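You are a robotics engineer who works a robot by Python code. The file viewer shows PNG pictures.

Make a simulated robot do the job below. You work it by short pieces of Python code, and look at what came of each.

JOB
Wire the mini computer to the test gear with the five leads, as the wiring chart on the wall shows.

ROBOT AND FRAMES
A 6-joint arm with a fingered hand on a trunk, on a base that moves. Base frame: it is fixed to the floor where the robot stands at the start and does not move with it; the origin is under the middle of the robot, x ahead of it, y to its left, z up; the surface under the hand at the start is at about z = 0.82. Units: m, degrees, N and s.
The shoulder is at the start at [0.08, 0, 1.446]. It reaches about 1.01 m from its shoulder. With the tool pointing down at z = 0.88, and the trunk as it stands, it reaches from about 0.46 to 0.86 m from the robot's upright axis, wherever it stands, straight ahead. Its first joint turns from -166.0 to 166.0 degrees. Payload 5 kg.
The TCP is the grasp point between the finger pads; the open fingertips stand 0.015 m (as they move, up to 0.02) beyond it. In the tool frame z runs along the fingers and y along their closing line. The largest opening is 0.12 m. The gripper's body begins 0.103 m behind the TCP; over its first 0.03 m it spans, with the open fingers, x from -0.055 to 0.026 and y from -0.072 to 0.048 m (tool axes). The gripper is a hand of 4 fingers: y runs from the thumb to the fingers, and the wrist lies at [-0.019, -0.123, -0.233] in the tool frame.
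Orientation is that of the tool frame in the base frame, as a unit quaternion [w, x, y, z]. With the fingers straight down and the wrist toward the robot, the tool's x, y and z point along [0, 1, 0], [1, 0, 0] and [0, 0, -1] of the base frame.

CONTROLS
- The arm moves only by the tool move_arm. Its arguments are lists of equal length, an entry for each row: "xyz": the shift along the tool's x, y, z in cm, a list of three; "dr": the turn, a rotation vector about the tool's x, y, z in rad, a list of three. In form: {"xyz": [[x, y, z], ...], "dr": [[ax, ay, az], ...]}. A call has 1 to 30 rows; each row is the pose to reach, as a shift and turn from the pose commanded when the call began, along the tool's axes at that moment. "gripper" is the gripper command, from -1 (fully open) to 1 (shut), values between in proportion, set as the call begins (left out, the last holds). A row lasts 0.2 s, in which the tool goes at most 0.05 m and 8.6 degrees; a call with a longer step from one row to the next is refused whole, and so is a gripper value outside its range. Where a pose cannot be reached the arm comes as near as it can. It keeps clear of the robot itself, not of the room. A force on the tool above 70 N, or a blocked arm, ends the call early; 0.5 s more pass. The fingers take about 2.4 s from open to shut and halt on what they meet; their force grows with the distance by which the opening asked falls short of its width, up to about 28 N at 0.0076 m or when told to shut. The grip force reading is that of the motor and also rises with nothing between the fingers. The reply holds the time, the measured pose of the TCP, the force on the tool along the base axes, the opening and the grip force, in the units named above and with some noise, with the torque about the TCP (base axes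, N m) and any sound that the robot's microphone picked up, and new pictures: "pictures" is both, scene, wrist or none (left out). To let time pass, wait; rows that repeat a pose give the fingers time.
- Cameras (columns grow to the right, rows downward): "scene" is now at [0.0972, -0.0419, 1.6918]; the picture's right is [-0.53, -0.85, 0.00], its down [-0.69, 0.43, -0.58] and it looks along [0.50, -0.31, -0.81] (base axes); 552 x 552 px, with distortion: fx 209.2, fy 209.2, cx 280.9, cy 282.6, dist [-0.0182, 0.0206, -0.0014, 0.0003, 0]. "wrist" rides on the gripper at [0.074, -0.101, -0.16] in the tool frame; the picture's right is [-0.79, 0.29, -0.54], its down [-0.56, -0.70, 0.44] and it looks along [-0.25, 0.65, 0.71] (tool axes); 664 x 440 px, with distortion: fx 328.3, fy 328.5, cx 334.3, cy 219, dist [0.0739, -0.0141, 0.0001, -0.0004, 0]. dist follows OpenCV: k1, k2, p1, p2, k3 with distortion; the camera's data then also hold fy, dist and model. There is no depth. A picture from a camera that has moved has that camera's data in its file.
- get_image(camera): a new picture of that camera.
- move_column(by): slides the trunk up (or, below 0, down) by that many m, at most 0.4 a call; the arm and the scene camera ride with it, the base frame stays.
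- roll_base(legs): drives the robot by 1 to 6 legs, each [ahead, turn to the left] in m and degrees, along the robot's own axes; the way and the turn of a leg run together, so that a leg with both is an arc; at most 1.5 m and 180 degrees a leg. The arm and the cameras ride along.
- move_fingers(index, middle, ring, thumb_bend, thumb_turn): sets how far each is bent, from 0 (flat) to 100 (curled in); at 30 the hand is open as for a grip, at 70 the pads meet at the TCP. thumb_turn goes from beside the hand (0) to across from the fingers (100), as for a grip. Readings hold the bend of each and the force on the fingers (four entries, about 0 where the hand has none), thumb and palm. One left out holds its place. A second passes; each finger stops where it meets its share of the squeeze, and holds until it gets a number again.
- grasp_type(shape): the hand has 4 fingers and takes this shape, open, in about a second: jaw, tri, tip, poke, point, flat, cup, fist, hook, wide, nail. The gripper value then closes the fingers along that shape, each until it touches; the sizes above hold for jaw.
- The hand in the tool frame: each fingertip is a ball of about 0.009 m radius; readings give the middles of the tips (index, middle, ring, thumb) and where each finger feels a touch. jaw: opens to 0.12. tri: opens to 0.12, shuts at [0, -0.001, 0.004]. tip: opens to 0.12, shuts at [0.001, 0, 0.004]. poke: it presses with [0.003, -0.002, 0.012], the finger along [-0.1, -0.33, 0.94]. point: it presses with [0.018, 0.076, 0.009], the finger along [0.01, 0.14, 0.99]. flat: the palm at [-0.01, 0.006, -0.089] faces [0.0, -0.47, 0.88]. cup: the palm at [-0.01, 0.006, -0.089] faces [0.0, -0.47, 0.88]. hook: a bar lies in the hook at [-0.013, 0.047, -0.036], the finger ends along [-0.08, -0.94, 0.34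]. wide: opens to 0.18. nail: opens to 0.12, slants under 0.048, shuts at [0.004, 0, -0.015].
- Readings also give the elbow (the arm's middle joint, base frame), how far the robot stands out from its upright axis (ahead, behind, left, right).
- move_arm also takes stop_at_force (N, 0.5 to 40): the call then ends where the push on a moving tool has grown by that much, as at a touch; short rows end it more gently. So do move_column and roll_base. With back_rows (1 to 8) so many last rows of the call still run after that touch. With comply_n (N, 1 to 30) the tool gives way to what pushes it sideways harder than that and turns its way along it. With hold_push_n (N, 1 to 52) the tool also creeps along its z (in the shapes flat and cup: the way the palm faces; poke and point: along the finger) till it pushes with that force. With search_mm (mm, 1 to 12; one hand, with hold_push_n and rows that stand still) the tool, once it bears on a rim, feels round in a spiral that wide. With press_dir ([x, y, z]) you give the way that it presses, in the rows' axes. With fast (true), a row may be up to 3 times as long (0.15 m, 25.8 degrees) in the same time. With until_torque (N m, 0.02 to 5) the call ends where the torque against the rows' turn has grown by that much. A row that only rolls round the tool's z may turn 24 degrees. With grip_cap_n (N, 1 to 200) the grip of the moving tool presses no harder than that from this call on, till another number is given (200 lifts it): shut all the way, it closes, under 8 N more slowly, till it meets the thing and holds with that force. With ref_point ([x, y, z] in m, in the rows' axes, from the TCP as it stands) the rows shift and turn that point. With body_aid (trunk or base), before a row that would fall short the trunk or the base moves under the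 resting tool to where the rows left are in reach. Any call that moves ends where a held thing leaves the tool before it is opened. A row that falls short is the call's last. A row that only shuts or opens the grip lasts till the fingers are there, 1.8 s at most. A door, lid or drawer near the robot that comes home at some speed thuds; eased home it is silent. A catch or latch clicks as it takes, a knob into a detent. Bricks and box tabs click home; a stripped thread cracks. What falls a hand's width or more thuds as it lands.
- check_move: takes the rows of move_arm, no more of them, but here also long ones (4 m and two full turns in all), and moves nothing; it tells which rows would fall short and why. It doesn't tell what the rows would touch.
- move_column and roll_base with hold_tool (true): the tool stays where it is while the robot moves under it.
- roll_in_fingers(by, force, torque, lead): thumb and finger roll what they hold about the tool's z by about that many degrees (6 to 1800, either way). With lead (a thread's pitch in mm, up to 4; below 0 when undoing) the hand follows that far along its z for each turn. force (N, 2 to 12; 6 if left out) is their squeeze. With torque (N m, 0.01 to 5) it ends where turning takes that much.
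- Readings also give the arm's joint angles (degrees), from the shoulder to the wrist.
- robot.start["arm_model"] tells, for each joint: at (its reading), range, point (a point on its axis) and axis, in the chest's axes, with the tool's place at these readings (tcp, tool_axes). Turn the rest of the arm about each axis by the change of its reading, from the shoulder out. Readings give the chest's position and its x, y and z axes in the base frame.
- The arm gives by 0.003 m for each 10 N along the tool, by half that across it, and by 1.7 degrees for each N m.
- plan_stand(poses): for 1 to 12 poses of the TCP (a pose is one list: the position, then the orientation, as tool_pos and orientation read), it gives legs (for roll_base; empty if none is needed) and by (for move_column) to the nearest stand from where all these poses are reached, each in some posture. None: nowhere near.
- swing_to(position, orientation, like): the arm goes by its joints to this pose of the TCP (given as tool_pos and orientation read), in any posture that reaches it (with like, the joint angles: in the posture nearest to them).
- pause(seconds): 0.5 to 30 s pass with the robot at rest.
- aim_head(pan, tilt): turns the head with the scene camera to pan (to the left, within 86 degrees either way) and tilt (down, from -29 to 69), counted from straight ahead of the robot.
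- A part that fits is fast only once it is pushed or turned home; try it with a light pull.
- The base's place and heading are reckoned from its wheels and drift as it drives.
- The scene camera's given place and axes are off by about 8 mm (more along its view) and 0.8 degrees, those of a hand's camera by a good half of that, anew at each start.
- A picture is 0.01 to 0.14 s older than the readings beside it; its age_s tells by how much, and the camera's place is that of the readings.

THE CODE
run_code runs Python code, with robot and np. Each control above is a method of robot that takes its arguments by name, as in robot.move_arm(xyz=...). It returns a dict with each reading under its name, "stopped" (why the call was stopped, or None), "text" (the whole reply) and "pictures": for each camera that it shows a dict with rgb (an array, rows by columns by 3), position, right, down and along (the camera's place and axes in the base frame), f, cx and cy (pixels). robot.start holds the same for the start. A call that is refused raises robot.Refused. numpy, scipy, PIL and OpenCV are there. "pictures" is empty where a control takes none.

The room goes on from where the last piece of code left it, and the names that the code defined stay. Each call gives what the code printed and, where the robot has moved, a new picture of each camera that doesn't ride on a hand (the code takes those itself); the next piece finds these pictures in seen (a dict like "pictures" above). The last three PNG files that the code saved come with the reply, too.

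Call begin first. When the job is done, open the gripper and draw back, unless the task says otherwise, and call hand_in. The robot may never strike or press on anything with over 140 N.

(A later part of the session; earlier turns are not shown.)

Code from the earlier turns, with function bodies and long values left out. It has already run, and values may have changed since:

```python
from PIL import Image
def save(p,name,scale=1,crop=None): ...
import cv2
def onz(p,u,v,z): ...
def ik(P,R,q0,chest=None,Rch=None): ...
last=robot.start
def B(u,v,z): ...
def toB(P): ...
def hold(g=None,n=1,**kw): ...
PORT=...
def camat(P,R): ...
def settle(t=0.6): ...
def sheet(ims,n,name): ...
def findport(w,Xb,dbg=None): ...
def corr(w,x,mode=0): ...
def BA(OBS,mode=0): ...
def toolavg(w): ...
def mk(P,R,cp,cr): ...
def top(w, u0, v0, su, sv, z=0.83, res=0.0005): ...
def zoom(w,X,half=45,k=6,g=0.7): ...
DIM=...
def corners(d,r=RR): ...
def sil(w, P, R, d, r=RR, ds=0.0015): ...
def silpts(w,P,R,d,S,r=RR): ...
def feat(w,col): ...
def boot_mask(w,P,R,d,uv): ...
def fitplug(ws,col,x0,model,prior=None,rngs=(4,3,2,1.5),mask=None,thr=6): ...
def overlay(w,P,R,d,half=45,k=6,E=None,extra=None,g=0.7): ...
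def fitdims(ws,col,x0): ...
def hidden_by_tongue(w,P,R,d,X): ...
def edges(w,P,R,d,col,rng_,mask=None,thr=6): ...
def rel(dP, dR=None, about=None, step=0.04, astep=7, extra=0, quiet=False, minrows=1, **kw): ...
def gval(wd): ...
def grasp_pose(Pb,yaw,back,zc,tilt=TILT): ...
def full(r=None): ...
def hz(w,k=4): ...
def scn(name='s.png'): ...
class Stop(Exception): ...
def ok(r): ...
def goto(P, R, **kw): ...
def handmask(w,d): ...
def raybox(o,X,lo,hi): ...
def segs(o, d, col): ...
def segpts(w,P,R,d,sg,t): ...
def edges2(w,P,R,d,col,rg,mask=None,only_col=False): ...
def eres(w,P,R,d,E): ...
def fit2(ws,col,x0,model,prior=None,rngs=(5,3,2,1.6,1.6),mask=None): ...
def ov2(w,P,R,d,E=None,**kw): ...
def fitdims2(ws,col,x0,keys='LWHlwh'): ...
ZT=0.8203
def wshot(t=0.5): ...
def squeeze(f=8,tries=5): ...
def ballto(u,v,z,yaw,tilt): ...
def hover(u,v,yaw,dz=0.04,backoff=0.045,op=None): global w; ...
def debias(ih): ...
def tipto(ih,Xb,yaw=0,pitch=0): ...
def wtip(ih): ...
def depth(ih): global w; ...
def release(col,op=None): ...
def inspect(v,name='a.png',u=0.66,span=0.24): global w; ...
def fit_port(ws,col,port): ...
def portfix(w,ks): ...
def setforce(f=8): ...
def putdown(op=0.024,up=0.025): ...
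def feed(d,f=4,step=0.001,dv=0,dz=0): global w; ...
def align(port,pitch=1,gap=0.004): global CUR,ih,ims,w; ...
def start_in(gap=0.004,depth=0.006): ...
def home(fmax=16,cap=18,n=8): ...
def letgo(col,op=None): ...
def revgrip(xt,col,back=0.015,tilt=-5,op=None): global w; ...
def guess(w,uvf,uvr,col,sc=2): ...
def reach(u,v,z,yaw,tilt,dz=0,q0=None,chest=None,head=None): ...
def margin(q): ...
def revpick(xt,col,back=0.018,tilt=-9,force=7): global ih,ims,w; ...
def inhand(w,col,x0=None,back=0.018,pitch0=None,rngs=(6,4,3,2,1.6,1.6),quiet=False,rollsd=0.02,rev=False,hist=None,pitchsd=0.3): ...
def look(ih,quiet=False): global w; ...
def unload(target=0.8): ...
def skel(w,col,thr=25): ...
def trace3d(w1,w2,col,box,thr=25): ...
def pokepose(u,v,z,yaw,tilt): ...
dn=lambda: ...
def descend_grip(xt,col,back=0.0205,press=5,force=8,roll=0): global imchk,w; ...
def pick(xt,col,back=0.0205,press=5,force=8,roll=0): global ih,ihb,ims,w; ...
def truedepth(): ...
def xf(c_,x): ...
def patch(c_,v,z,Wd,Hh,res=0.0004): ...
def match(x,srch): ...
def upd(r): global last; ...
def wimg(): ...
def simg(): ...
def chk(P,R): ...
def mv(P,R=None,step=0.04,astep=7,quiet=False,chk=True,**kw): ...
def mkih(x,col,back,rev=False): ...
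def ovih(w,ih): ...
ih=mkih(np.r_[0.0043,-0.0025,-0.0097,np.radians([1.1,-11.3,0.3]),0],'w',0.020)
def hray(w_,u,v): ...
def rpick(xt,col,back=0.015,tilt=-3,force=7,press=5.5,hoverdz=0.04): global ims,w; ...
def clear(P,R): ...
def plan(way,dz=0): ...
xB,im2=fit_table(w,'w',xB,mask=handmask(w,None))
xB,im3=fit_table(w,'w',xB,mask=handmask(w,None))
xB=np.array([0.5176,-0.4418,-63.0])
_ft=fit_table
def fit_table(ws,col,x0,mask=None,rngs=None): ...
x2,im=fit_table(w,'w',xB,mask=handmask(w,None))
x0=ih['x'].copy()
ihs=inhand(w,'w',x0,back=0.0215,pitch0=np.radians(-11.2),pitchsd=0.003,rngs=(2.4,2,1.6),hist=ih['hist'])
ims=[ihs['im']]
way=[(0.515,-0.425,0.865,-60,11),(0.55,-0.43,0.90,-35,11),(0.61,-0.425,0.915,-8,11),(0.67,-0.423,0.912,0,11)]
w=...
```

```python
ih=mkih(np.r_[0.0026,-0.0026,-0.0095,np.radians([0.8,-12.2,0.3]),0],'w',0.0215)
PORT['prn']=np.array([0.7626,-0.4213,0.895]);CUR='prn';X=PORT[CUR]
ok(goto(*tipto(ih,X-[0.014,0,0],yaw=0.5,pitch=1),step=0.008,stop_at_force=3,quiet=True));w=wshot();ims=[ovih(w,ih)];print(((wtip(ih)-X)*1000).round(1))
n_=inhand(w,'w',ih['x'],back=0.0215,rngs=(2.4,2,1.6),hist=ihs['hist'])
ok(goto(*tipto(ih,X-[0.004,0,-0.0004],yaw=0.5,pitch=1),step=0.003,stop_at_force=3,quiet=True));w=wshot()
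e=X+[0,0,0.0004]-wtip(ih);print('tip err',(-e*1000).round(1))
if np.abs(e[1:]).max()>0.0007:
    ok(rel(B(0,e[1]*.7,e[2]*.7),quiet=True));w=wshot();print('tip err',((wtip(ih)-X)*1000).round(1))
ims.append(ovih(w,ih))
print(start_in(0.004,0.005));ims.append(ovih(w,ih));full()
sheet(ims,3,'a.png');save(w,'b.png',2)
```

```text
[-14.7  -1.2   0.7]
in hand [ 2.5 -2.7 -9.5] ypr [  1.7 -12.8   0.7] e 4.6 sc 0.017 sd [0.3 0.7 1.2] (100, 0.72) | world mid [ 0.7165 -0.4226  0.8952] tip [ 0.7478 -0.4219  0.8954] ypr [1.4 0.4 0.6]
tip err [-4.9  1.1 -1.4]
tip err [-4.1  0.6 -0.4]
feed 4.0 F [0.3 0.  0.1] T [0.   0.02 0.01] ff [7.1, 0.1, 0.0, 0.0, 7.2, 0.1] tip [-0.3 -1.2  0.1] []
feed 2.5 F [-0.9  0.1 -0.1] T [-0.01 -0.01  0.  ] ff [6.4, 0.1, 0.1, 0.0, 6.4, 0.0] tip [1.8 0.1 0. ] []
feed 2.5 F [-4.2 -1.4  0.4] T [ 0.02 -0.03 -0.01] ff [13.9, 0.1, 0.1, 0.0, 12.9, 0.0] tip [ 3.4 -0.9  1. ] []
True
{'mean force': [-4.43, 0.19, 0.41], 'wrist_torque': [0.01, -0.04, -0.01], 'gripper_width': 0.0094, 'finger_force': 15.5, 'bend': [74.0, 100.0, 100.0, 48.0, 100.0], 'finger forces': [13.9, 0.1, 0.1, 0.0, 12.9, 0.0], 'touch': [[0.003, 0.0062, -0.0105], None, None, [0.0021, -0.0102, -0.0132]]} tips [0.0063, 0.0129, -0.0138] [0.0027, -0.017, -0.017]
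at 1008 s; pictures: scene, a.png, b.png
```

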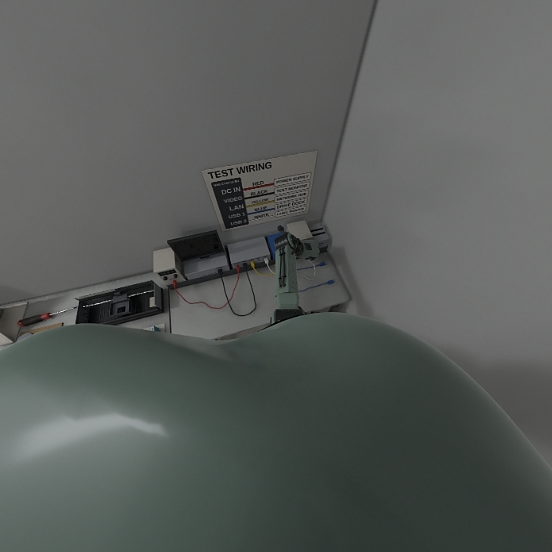

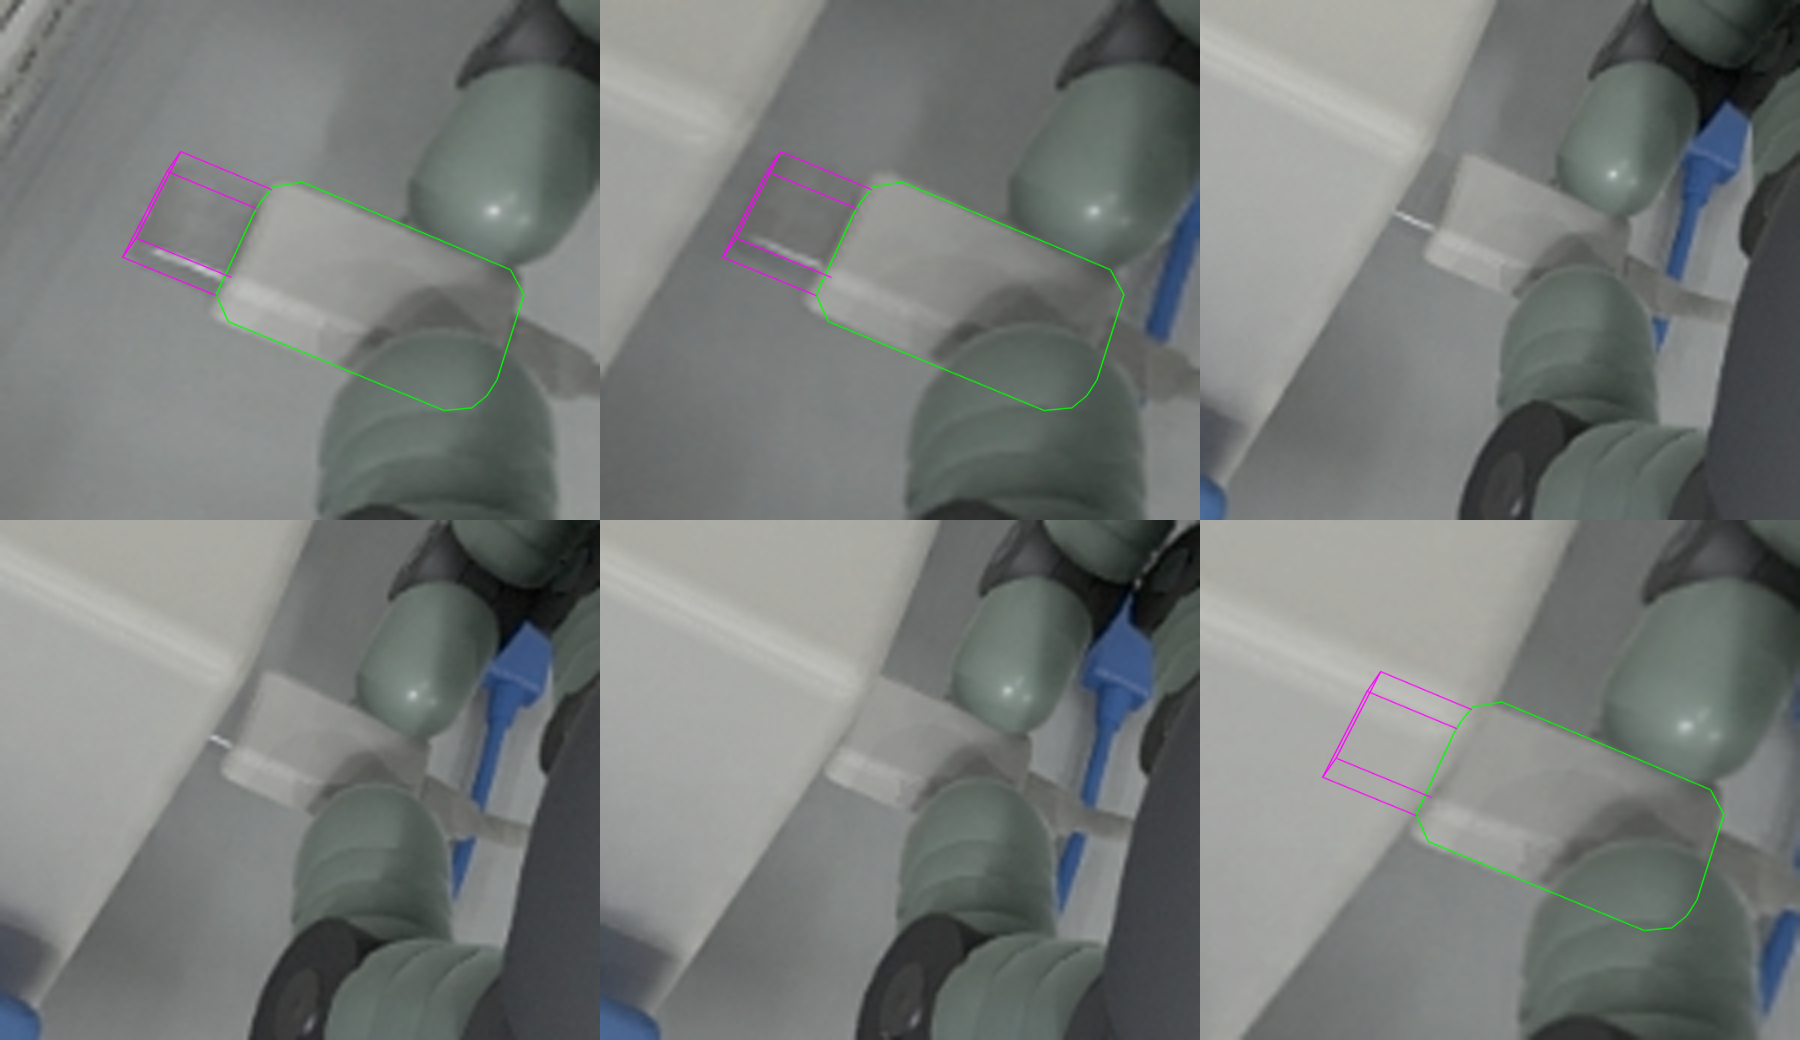

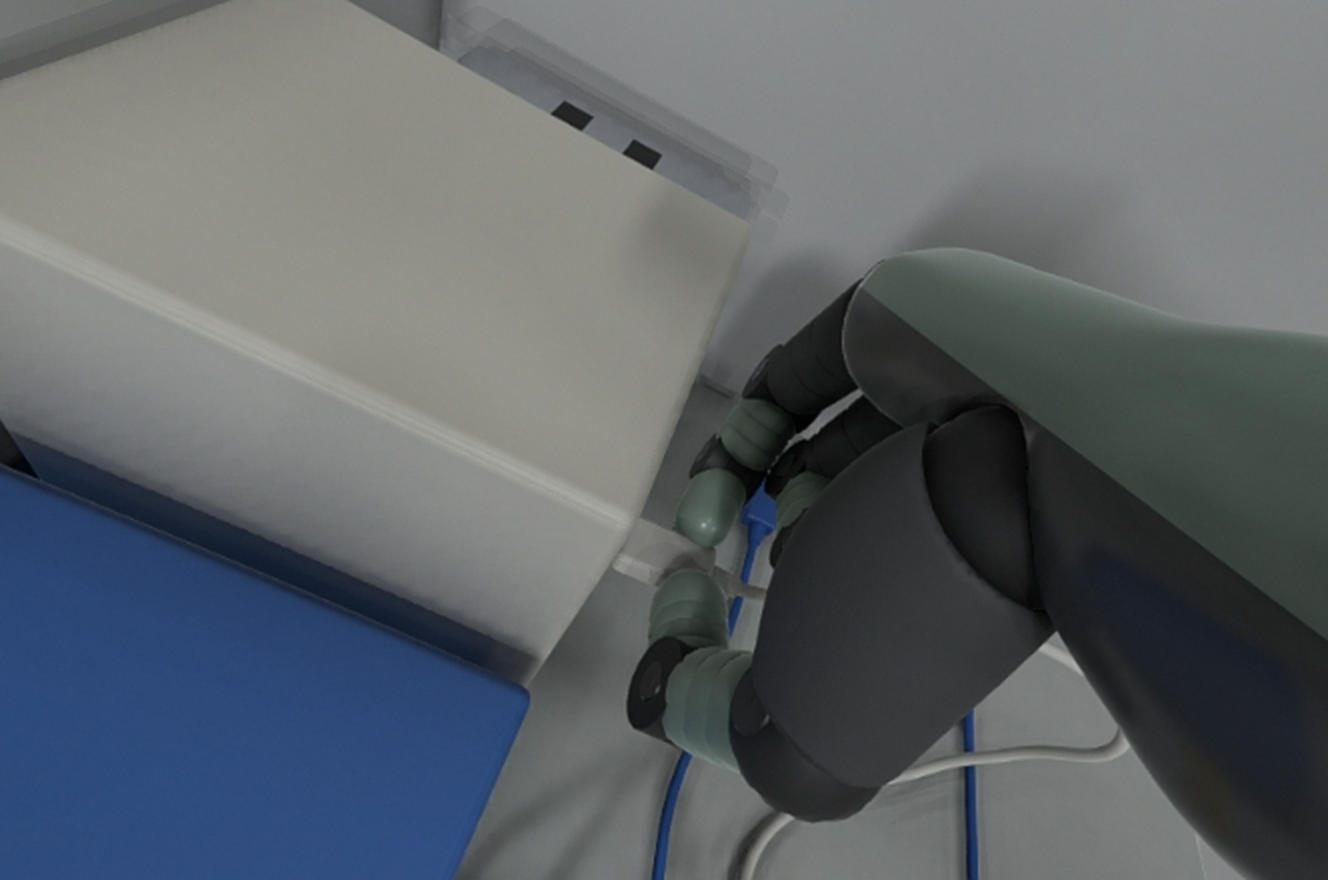

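```python
ims=[]
for i in range(2):
    r=feed(0.002,5);ims.append(ovih(w,ih))
    if r['snap'] or r['F'][0]<-9 or r['stopped']: break
full();sheet(ims,2,'a.png')
```

```text
feed 2.0 F [-6.2 -1.7  0.4] T [ 0.04 -0.07 -0.03] ff [14.1, 0.1, 0.0, 0.0, 12.8, 0.1] tip [ 4.4 -0.3 -0.3] []
feed 2.0 F [-7.6 -1.9  0.6] T [ 0.03 -0.12 -0.01] ff [14.5, 0.0, 0.1, 0.0, 13.6, 0.1] tip [ 6.3 -1.3  0.2] []
{'mean force': [-7.75, 0.96, 0.64], 'wrist_torque': [-0.02, -0.12, -0.01], 'gripper_width': 0.0094, 'finger_force': 16.2, 'bend': [74.0, 100.0, 100.0, 48.0, 100.0], 'finger forces': [14.5, 0.0, 0.1, 0.0, 13.6, 0.1], 'touch': [[0.003, 0.0075, -0.0117], None, None, [0.0023, -0.0087, -0.014]]} tips [0.0063, 0.0129, -0.0138] [0.0024, -0.0167, -0.0167]
at 1010 s; pictures: scene, a.png
```

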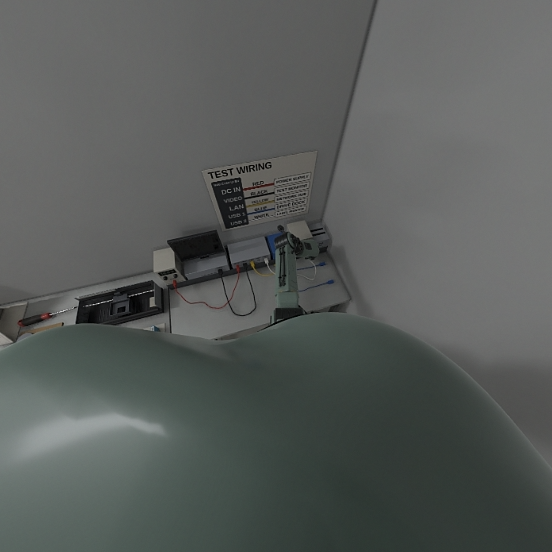

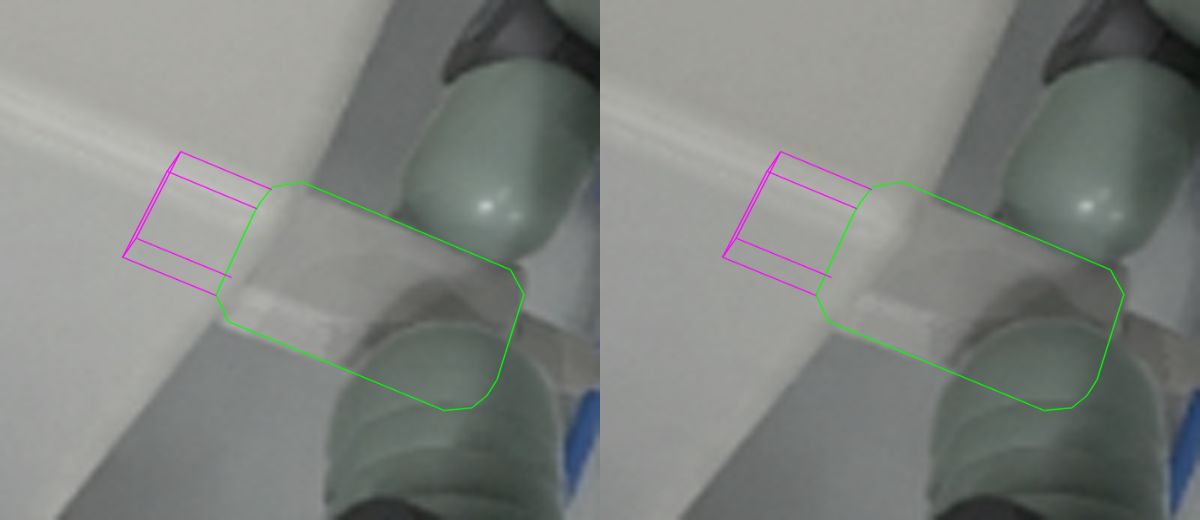

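```python
ims=[]
for i in range(7):
    r=feed(0.002,6,dv=-0.0005 if i==0 else 0);ims.append(ovih(w,ih))
    if r['snap'] or r['F'][0]<-15 or r['stopped'] or abs(toB(last['wrist_torque'])[1])>0.4: break
full();sheet(ims,3,'a.png')
```

```text
feed 2.0 F [-9.5 -1.2  1. ] T [ 0.04 -0.17  0.  ] ff [14.3, 0.0, 0.1, 0.1, 14.0, 0.0] tip [ 6.8 -1.  -0.1] []
feed 2.0 F [-11.4  -0.8   1.5] T [ 0.01 -0.17  0.02] ff [14.5, 0.0, 0.0, 0.0, 15.0, 0.0] tip [ 7.7 -1.4 -0.6] []
feed 2.0 F [-8.9 -0.   1.2] T [ 0.02 -0.1   0.04] ff [13.7, 0.1, 0.0, 0.0, 14.8, 0.1] tip [10.7 -1.4  0.4] ['heard: snap']
{'mean force': [-8.24, 3.24, 1.19], 'wrist_torque': [-0.02, -0.1, 0.04], 'gripper_width': 0.0094, 'finger_force': 16.5, 'bend': [74.0, 100.0, 100.0, 48.0, 100.0], 'finger forces': [13.7, 0.1, 0.0, 0.0, 14.8, 0.1], 'touch': [[0.003, 0.006, -0.0116], None, None, [0.002, -0.0102, -0.0126]]} tips [0.006, 0.0128, -0.0149] [0.0027, -0.0168, -0.0167]
at 1014 s; pictures: scene, a.png
```

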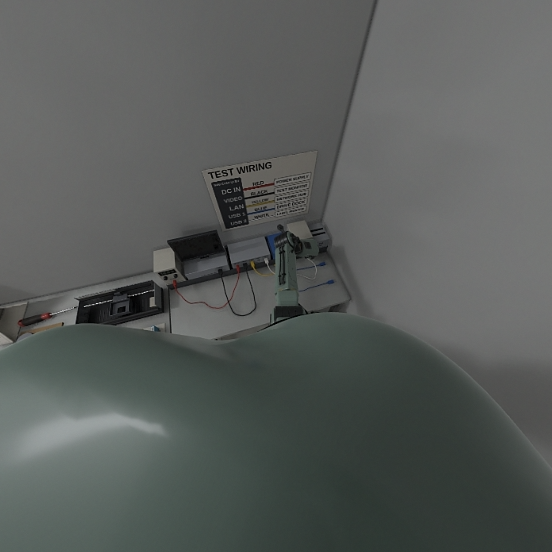

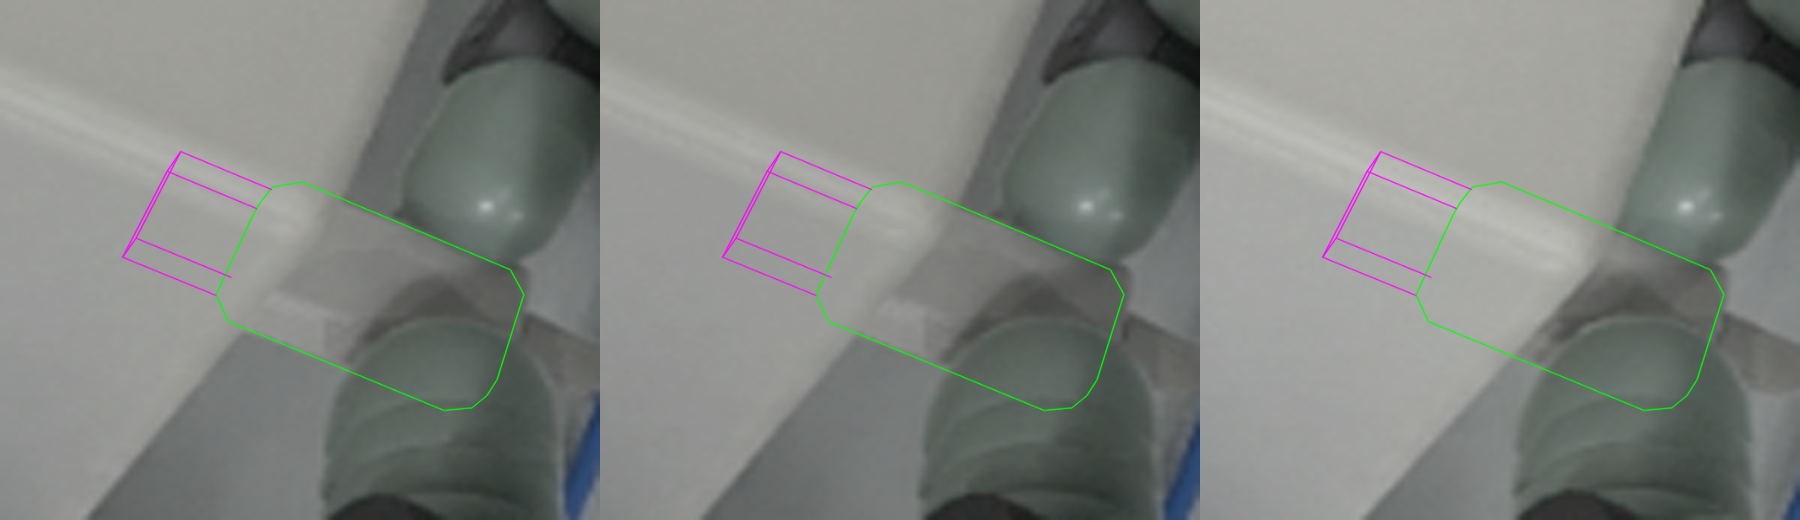

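```python
r=feed(0.0015,6);unload();release('w')
ok(rel(B(-0.02,0,0.03),step=0.008,stop_at_force=4,quiet=True))
ok(mv(*ballto(0.68,-0.44,0.95,10,25),quiet=True));w=wshot();save(w,'a.png',2)
Image.fromarray(zoom(w,B(*PORT['prn'])+B(-0.012,0,0),half=60,k=7)[0]).save('b.png')
print(portfix(w,['dock']))
ok(mv(*ballto(0.62,-0.30,1.0,20,15),quiet=True));ok(mv(*ballto(0.66,-0.12,1.0,20,15),quiet=True));s=scn()
```

```text
feed 1.5 F [-11.7   0.    1.3] T [ 0.06 -0.2   0.01] ff [13.7, 0.0, 0.0, 0.1, 15.1, 0.0] tip [11.8 -1.4  0.2] []
feed -4.0 F [-4.8  1.3  1. ] T [-0.01 -0.05  0.07] ff [13.4, 0.0, 0.0, 0.1, 15.0, 0.1] tip [10.  -0.8  0.4] []
feed -2.2 F [-1.4  0.3 -0.2] T [-0.02 -0.04  0.01] ff [13.3, 0.0, 0.0, 0.0, 13.9, 0.0] tip [10.  -0.   0.5] []
feed -0.9 F [0.1 1.6 0. ] T [-0.   -0.02  0.05] ff [13.0, 0.0, 0.0, 0.0, 14.7, 0.0] tip [ 9.9 -0.5  0.5] []
{'mean force': [-0.07, 0.52, 0.19], 'wrist_torque': [0.01, 0.03, -0.02], 'gripper_width': 0.0249, 'finger_force': 0.1, 'bend': [72.0, 93.0, 95.0, 48.0, 100.0], 'finger forces': [0.0, 0.0, 0.0, 0.0, 0.1, 0.0]} tips [0.004, 0.0226, -0.015] [0.0027, -0.0217, -0.0173]
{'dock': array([-1.4,  0.1])}
at 1028 s; pictures: scene, a.png, b.png, s.png
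```

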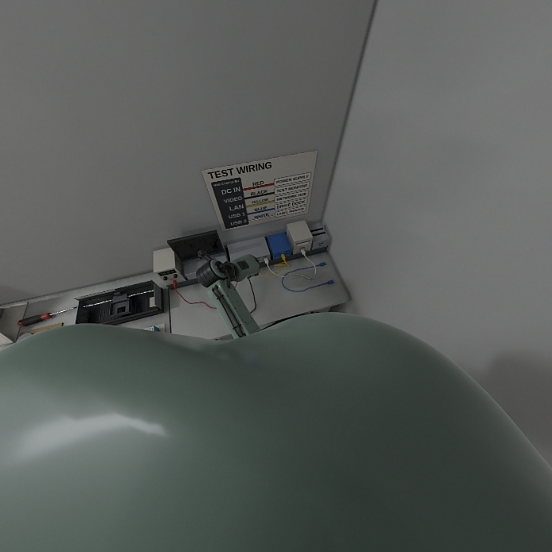

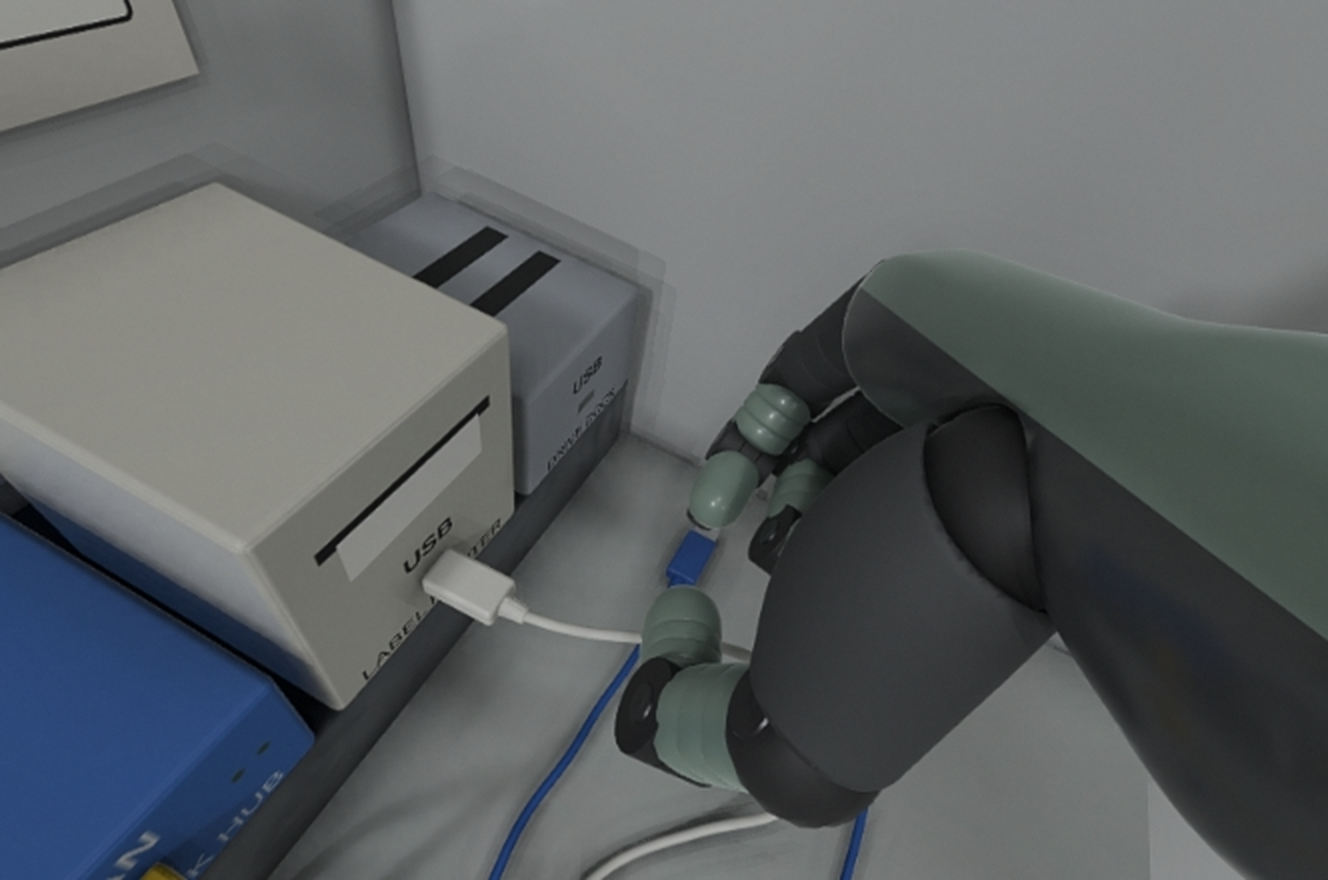

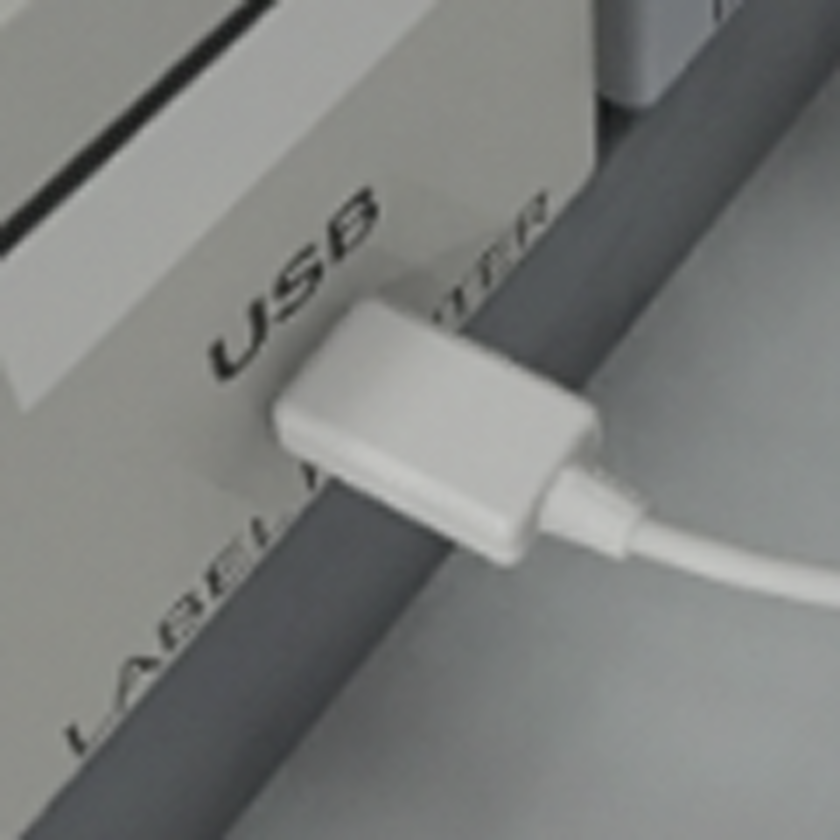

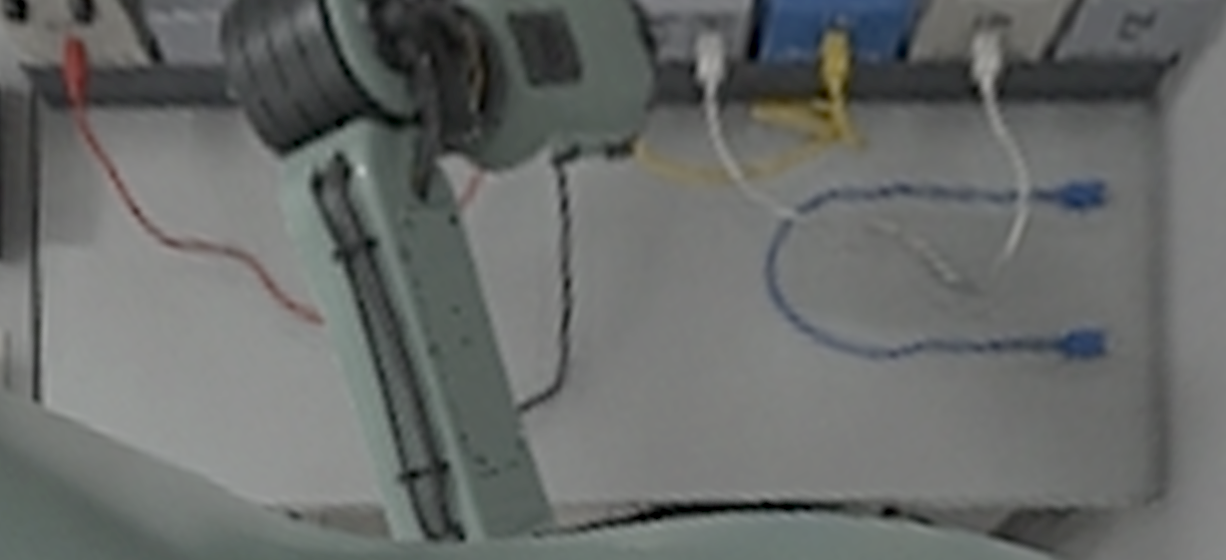

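```python
ok(mv(*ballto(0.60,-0.27,0.97,-10,5),quiet=True))
r=upd(robot.grasp_type(shape='poke'));hold(None,3);w=wshot();print(last['fingertips'],last['trunk travel left (down, up)'])
q=np.array(last['joint angles'])
for a in ((0.62,-0.305,0.88,-10,0),(0.62,-0.305,0.83,-10,0),(0.55,-0.22,0.83,-15,0),(0.505,-0.14,0.83,-20,0),(0.50,-0.06,0.83,-20,0),(0.50,-0.06,0.83,-10,-8)):
    q,e=ik(*pokepose(*a),q);print(a,q.round(0),round(e,1))
save(w,'a.png',2);WP=w
```

```text
[[0.004, 0.0006, 0.0038], [-0.0116, -0.0038, -0.0557], [-0.0328, -0.0088, -0.0656], [0.0085, -0.0038, -0.0477]] [-0.793, 0.047]
(0.62, -0.305, 0.88, -10, 0) [-43.  13.   0.  82. -37. -98.  92.] 0.0
(0.62, -0.305, 0.83, -10, 0) [-43.  13.   0.  73. -37. -91.  97.] 0.0
(0.55, -0.22, 0.83, -15, 0) [ -54.    5.    0.   84.  -35. -103.  109.] 0.0
(0.505, -0.14, 0.83, -20, 0) [ -66.    3.    0.   86.  -30. -112.  124.] 0.0
(0.5, -0.06, 0.83, -20, 0) [ -76.    7.    0.   81.  -25. -115.  135.] 4.1
(0.5, -0.06, 0.83, -10, -8) [ -75.    8.    0.   80.  -26. -115.  120.] 4.5
at 1032 s; pictures: scene, a.png
```

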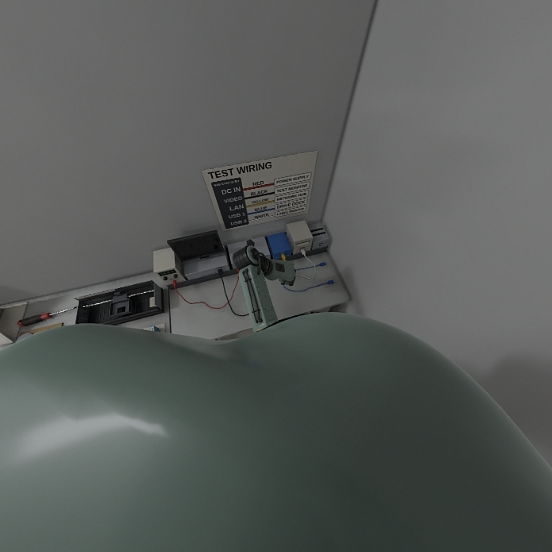

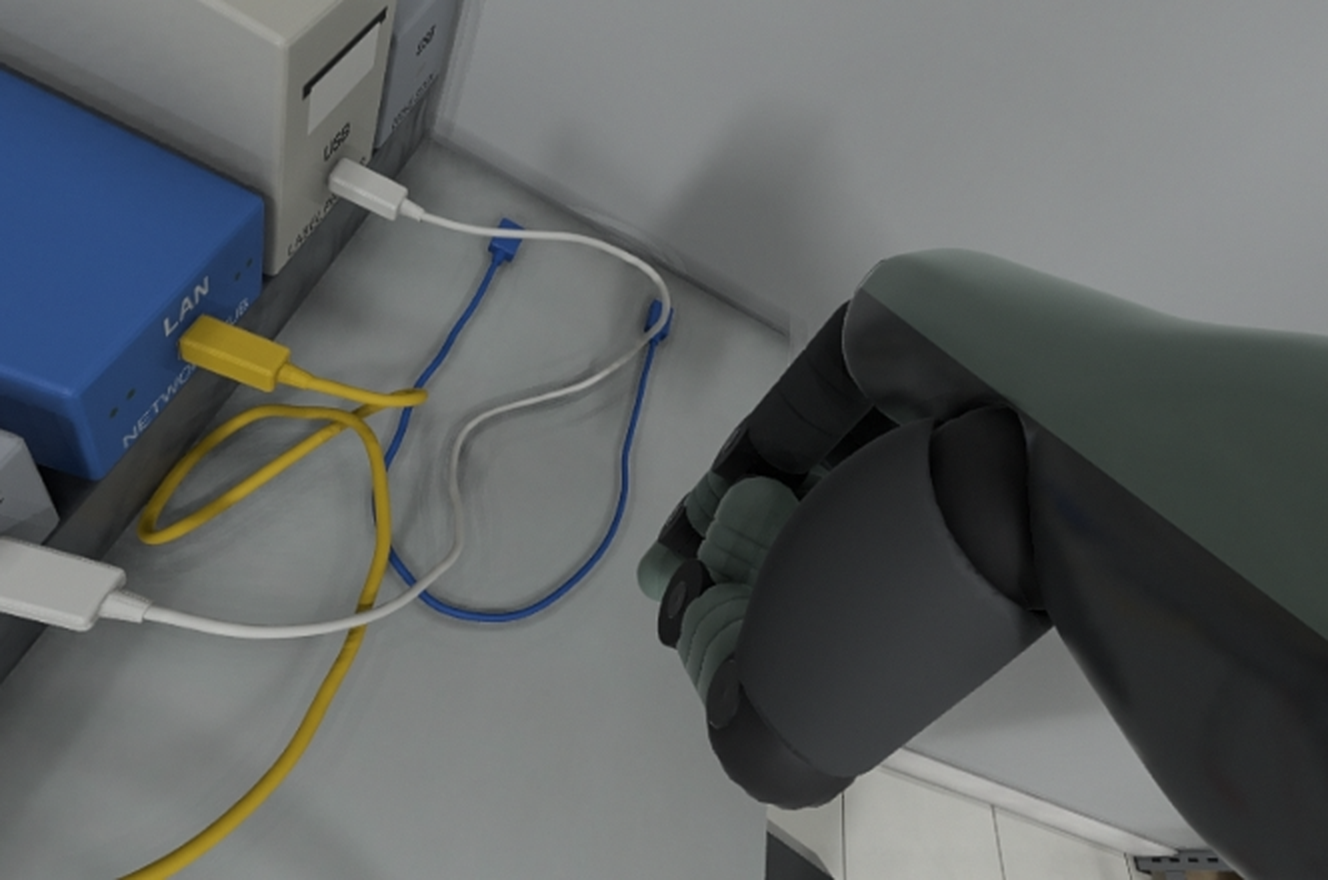

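```python
r=upd(robot.move_column(by=0.035,hold_tool=True))
print('loop',[toB(onz(WP,u/2,v/2,ZT+0.002)).round(3) for u,v in ((420,595),(490,618),(560,597),(615,530))])
q=np.array(last['joint angles'])
for a in ((0.55,-0.22,0.83,-5,0),(0.505,-0.14,0.83,0,0),(0.50,-0.06,0.83,5,0),(0.50,-0.02,0.83,5,0)):
    q,e=ik(*pokepose(*a),q);print(a,q.round(0),round(e,1))
ok(mv(*pokepose(0.615,-0.31,0.88,-8,0),quiet=True))
ok(mv(*pokepose(0.615,-0.31,0.84,-8,0),step=0.01,quiet=True,stop_at_force=3))
r=rel([0,0,-0.015],step=0.001,stop_at_force=1.5,quiet=True);w=wshot();zt=toB(w['P']+w['R']@w['tips'][0])[2];print(zt,last['mean force'])
ZP=zt+0.0012
ims=[w['rgb']]
for a in ((0.585,-0.27,ZP,-6,0),(0.55,-0.22,ZP,-5,0)):
    r=mv(*pokepose(*a),step=0.006,quiet=True,stop_at_force=4);w=wshot();ims.append(w['rgb']);print(toB(w['P']+w['R']@w['tips'][0]),toB(last['mean force']).round(1),r['stopped'])
sheet(ims,2,'a.png');s=scn()
```

```text
loop [array([ 0.66 , -0.286,  0.822]), array([ 0.629, -0.286,  0.822]), array([ 0.6  , -0.306,  0.822]), array([ 0.58 , -0.351,  0.822])]
(0.55, -0.22, 0.83, -5, 0) [-54.   3.   0.  81. -36. -93. 105.] 0.0
(0.505, -0.14, 0.83, 0, 0) [-68.  -2.   0.  86. -34. -98. 111.] 0.0
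(0.5, -0.06, 0.83, 5, 0) [ -80.    1.    0.   83.  -33. -102.  117.] 0.0
(0.5, -0.02, 0.83, 5, 0) [ -85.    5.    0.   79.  -31. -104.  122.] 0.0
0.8307532051824654 [0.04, 0.04, 0.16]
[ 0.5851 -0.272   0.8324] [ 0.3 -0.1  1. ] None
[ 0.5496 -0.219   0.8322] [-0.1 -0.5  0.9] None
at 1047 s; pictures: scene, a.png, s.png
```

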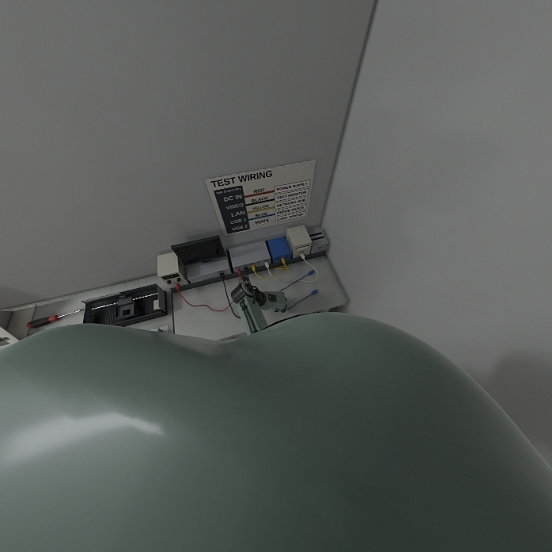

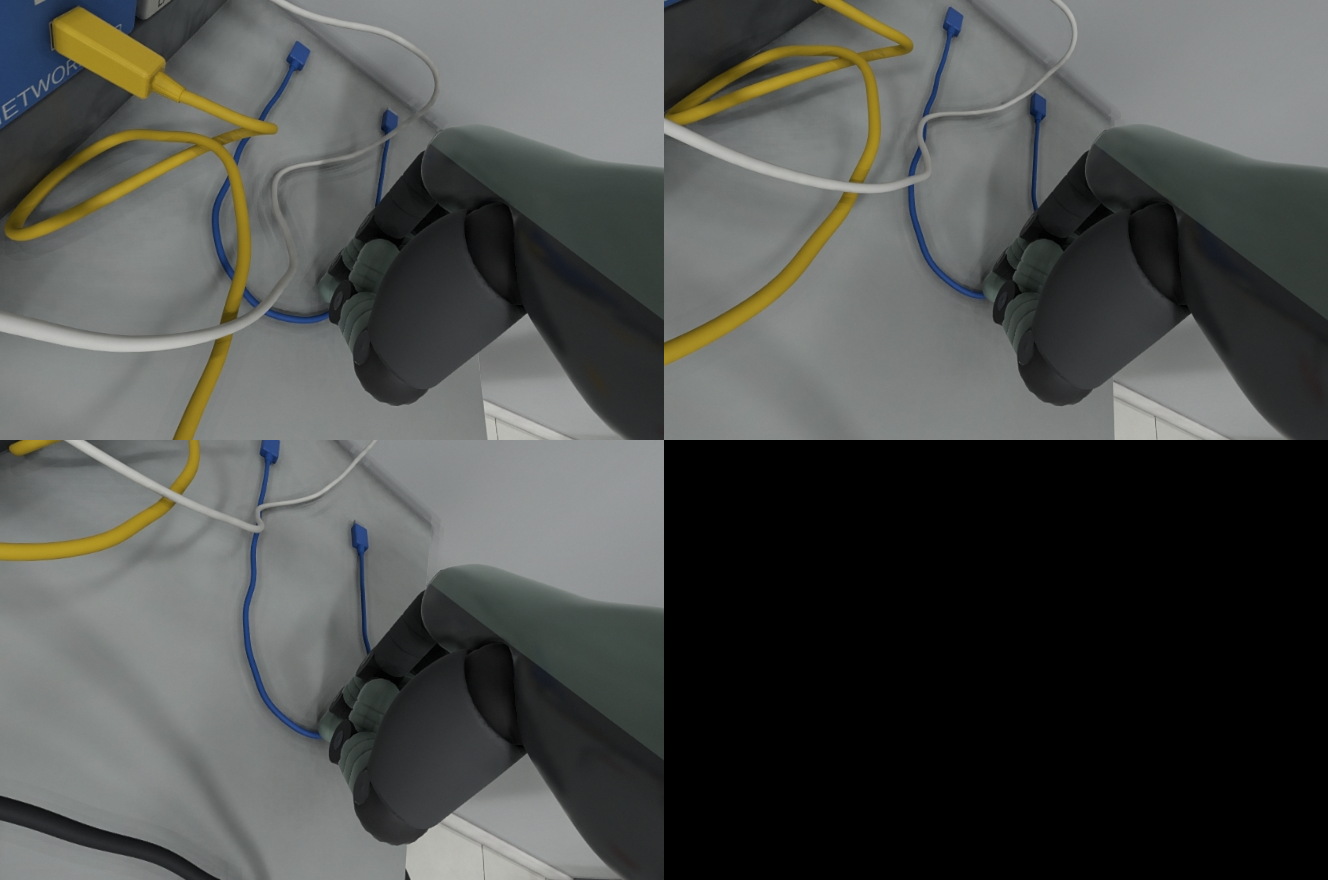

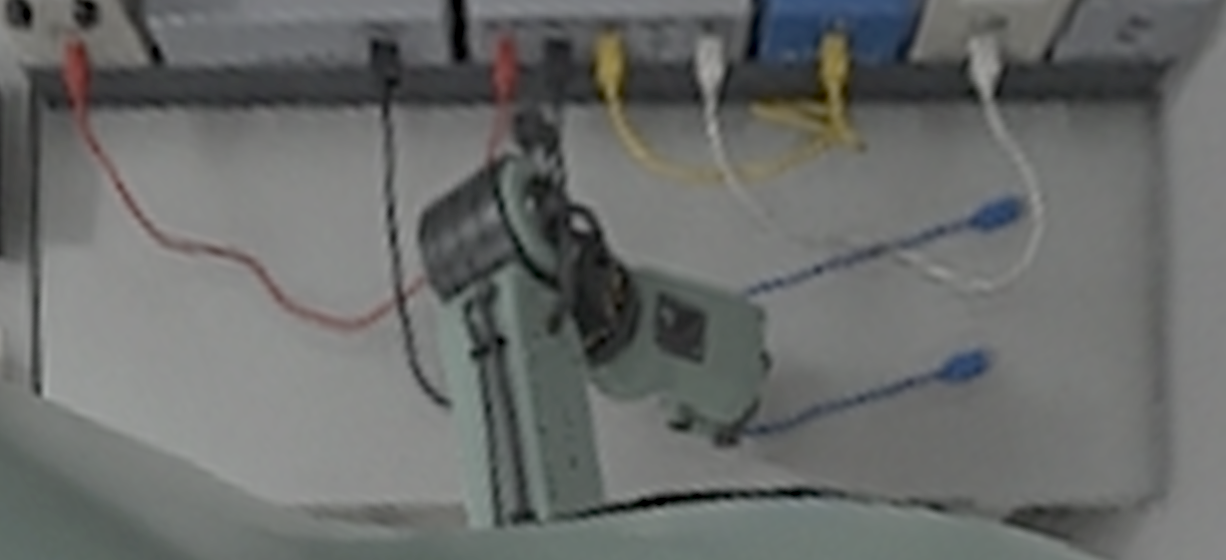

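```python
ims=[]
for a in ((0.515,-0.175,ZP,-3,0),(0.497,-0.125,ZP,0,0)):
    r=mv(*pokepose(*a),step=0.005,quiet=True,stop_at_force=4);w=wshot();ims.append(w['rgb']);print(toB(w['P']+w['R']@w['tips'][0]),toB(last['mean force']).round(1),r['stopped'])
sheet(ims,2,'a.png');s=scn()
```

```text
[ 0.5154 -0.1774  0.8324] [0.1 0.1 0.7] None
[ 0.4971 -0.1226  0.8327] [-0.   0.1  0. ] None
at 1054 s; pictures: scene, a.png, s.png
```

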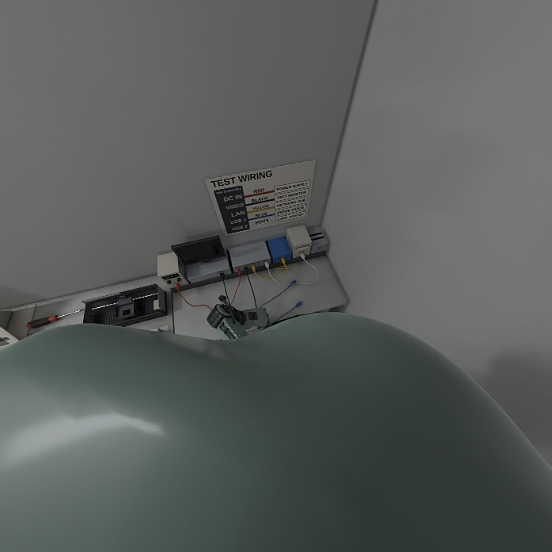

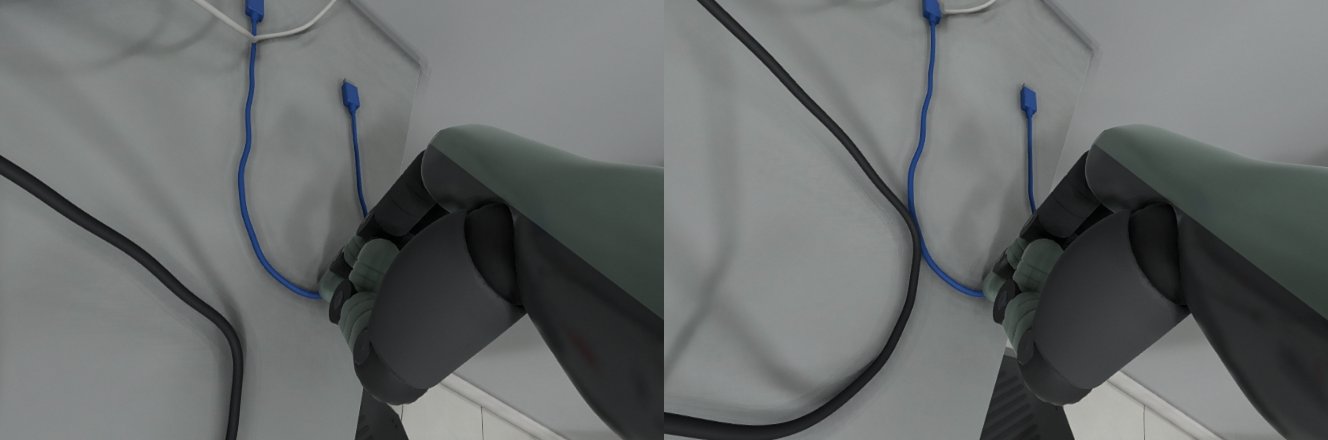

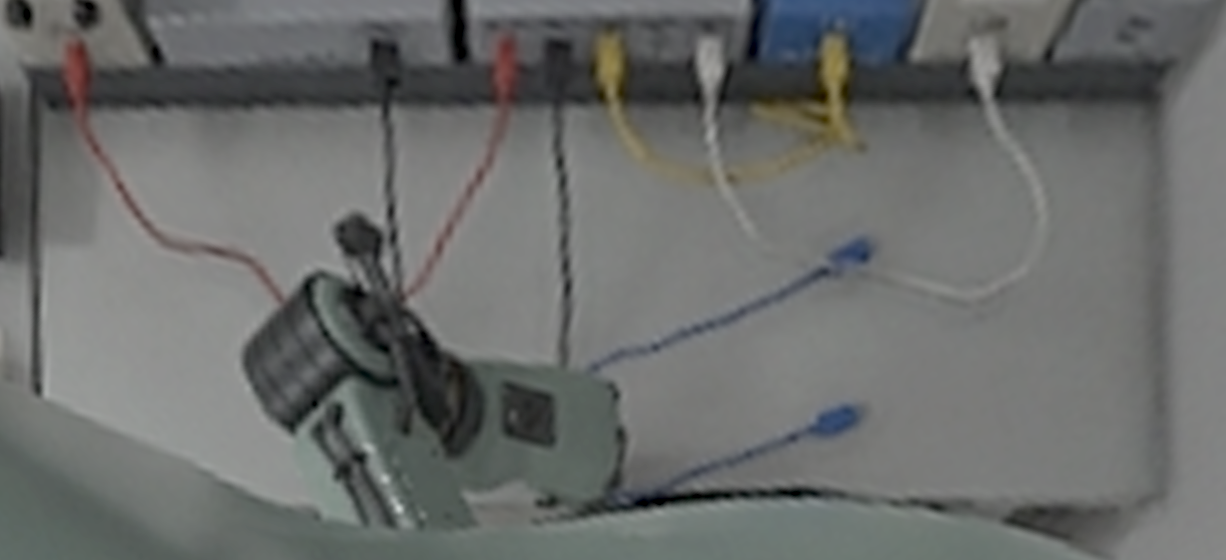

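```python
ims=[]
for a in ((0.496,-0.09,ZP,2,0),(0.496,-0.055,ZP,4,0)):
    r=mv(*pokepose(*a),step=0.004,quiet=True,stop_at_force=4);w=wshot();ims.append(w['rgb']);print(toB(w['P']+w['R']@w['tips'][0]),toB(last['mean force']).round(1),r['stopped'])
sheet(ims,2,'a.png');s=scn()
```

```text
[ 0.4965 -0.0903  0.8317] [ 0.5 -0.8  0. ] None
[ 0.4951 -0.0544  0.8332] [-0.  -0.2  0.2] None
at 1059 s; pictures: scene, a.png, s.png
```

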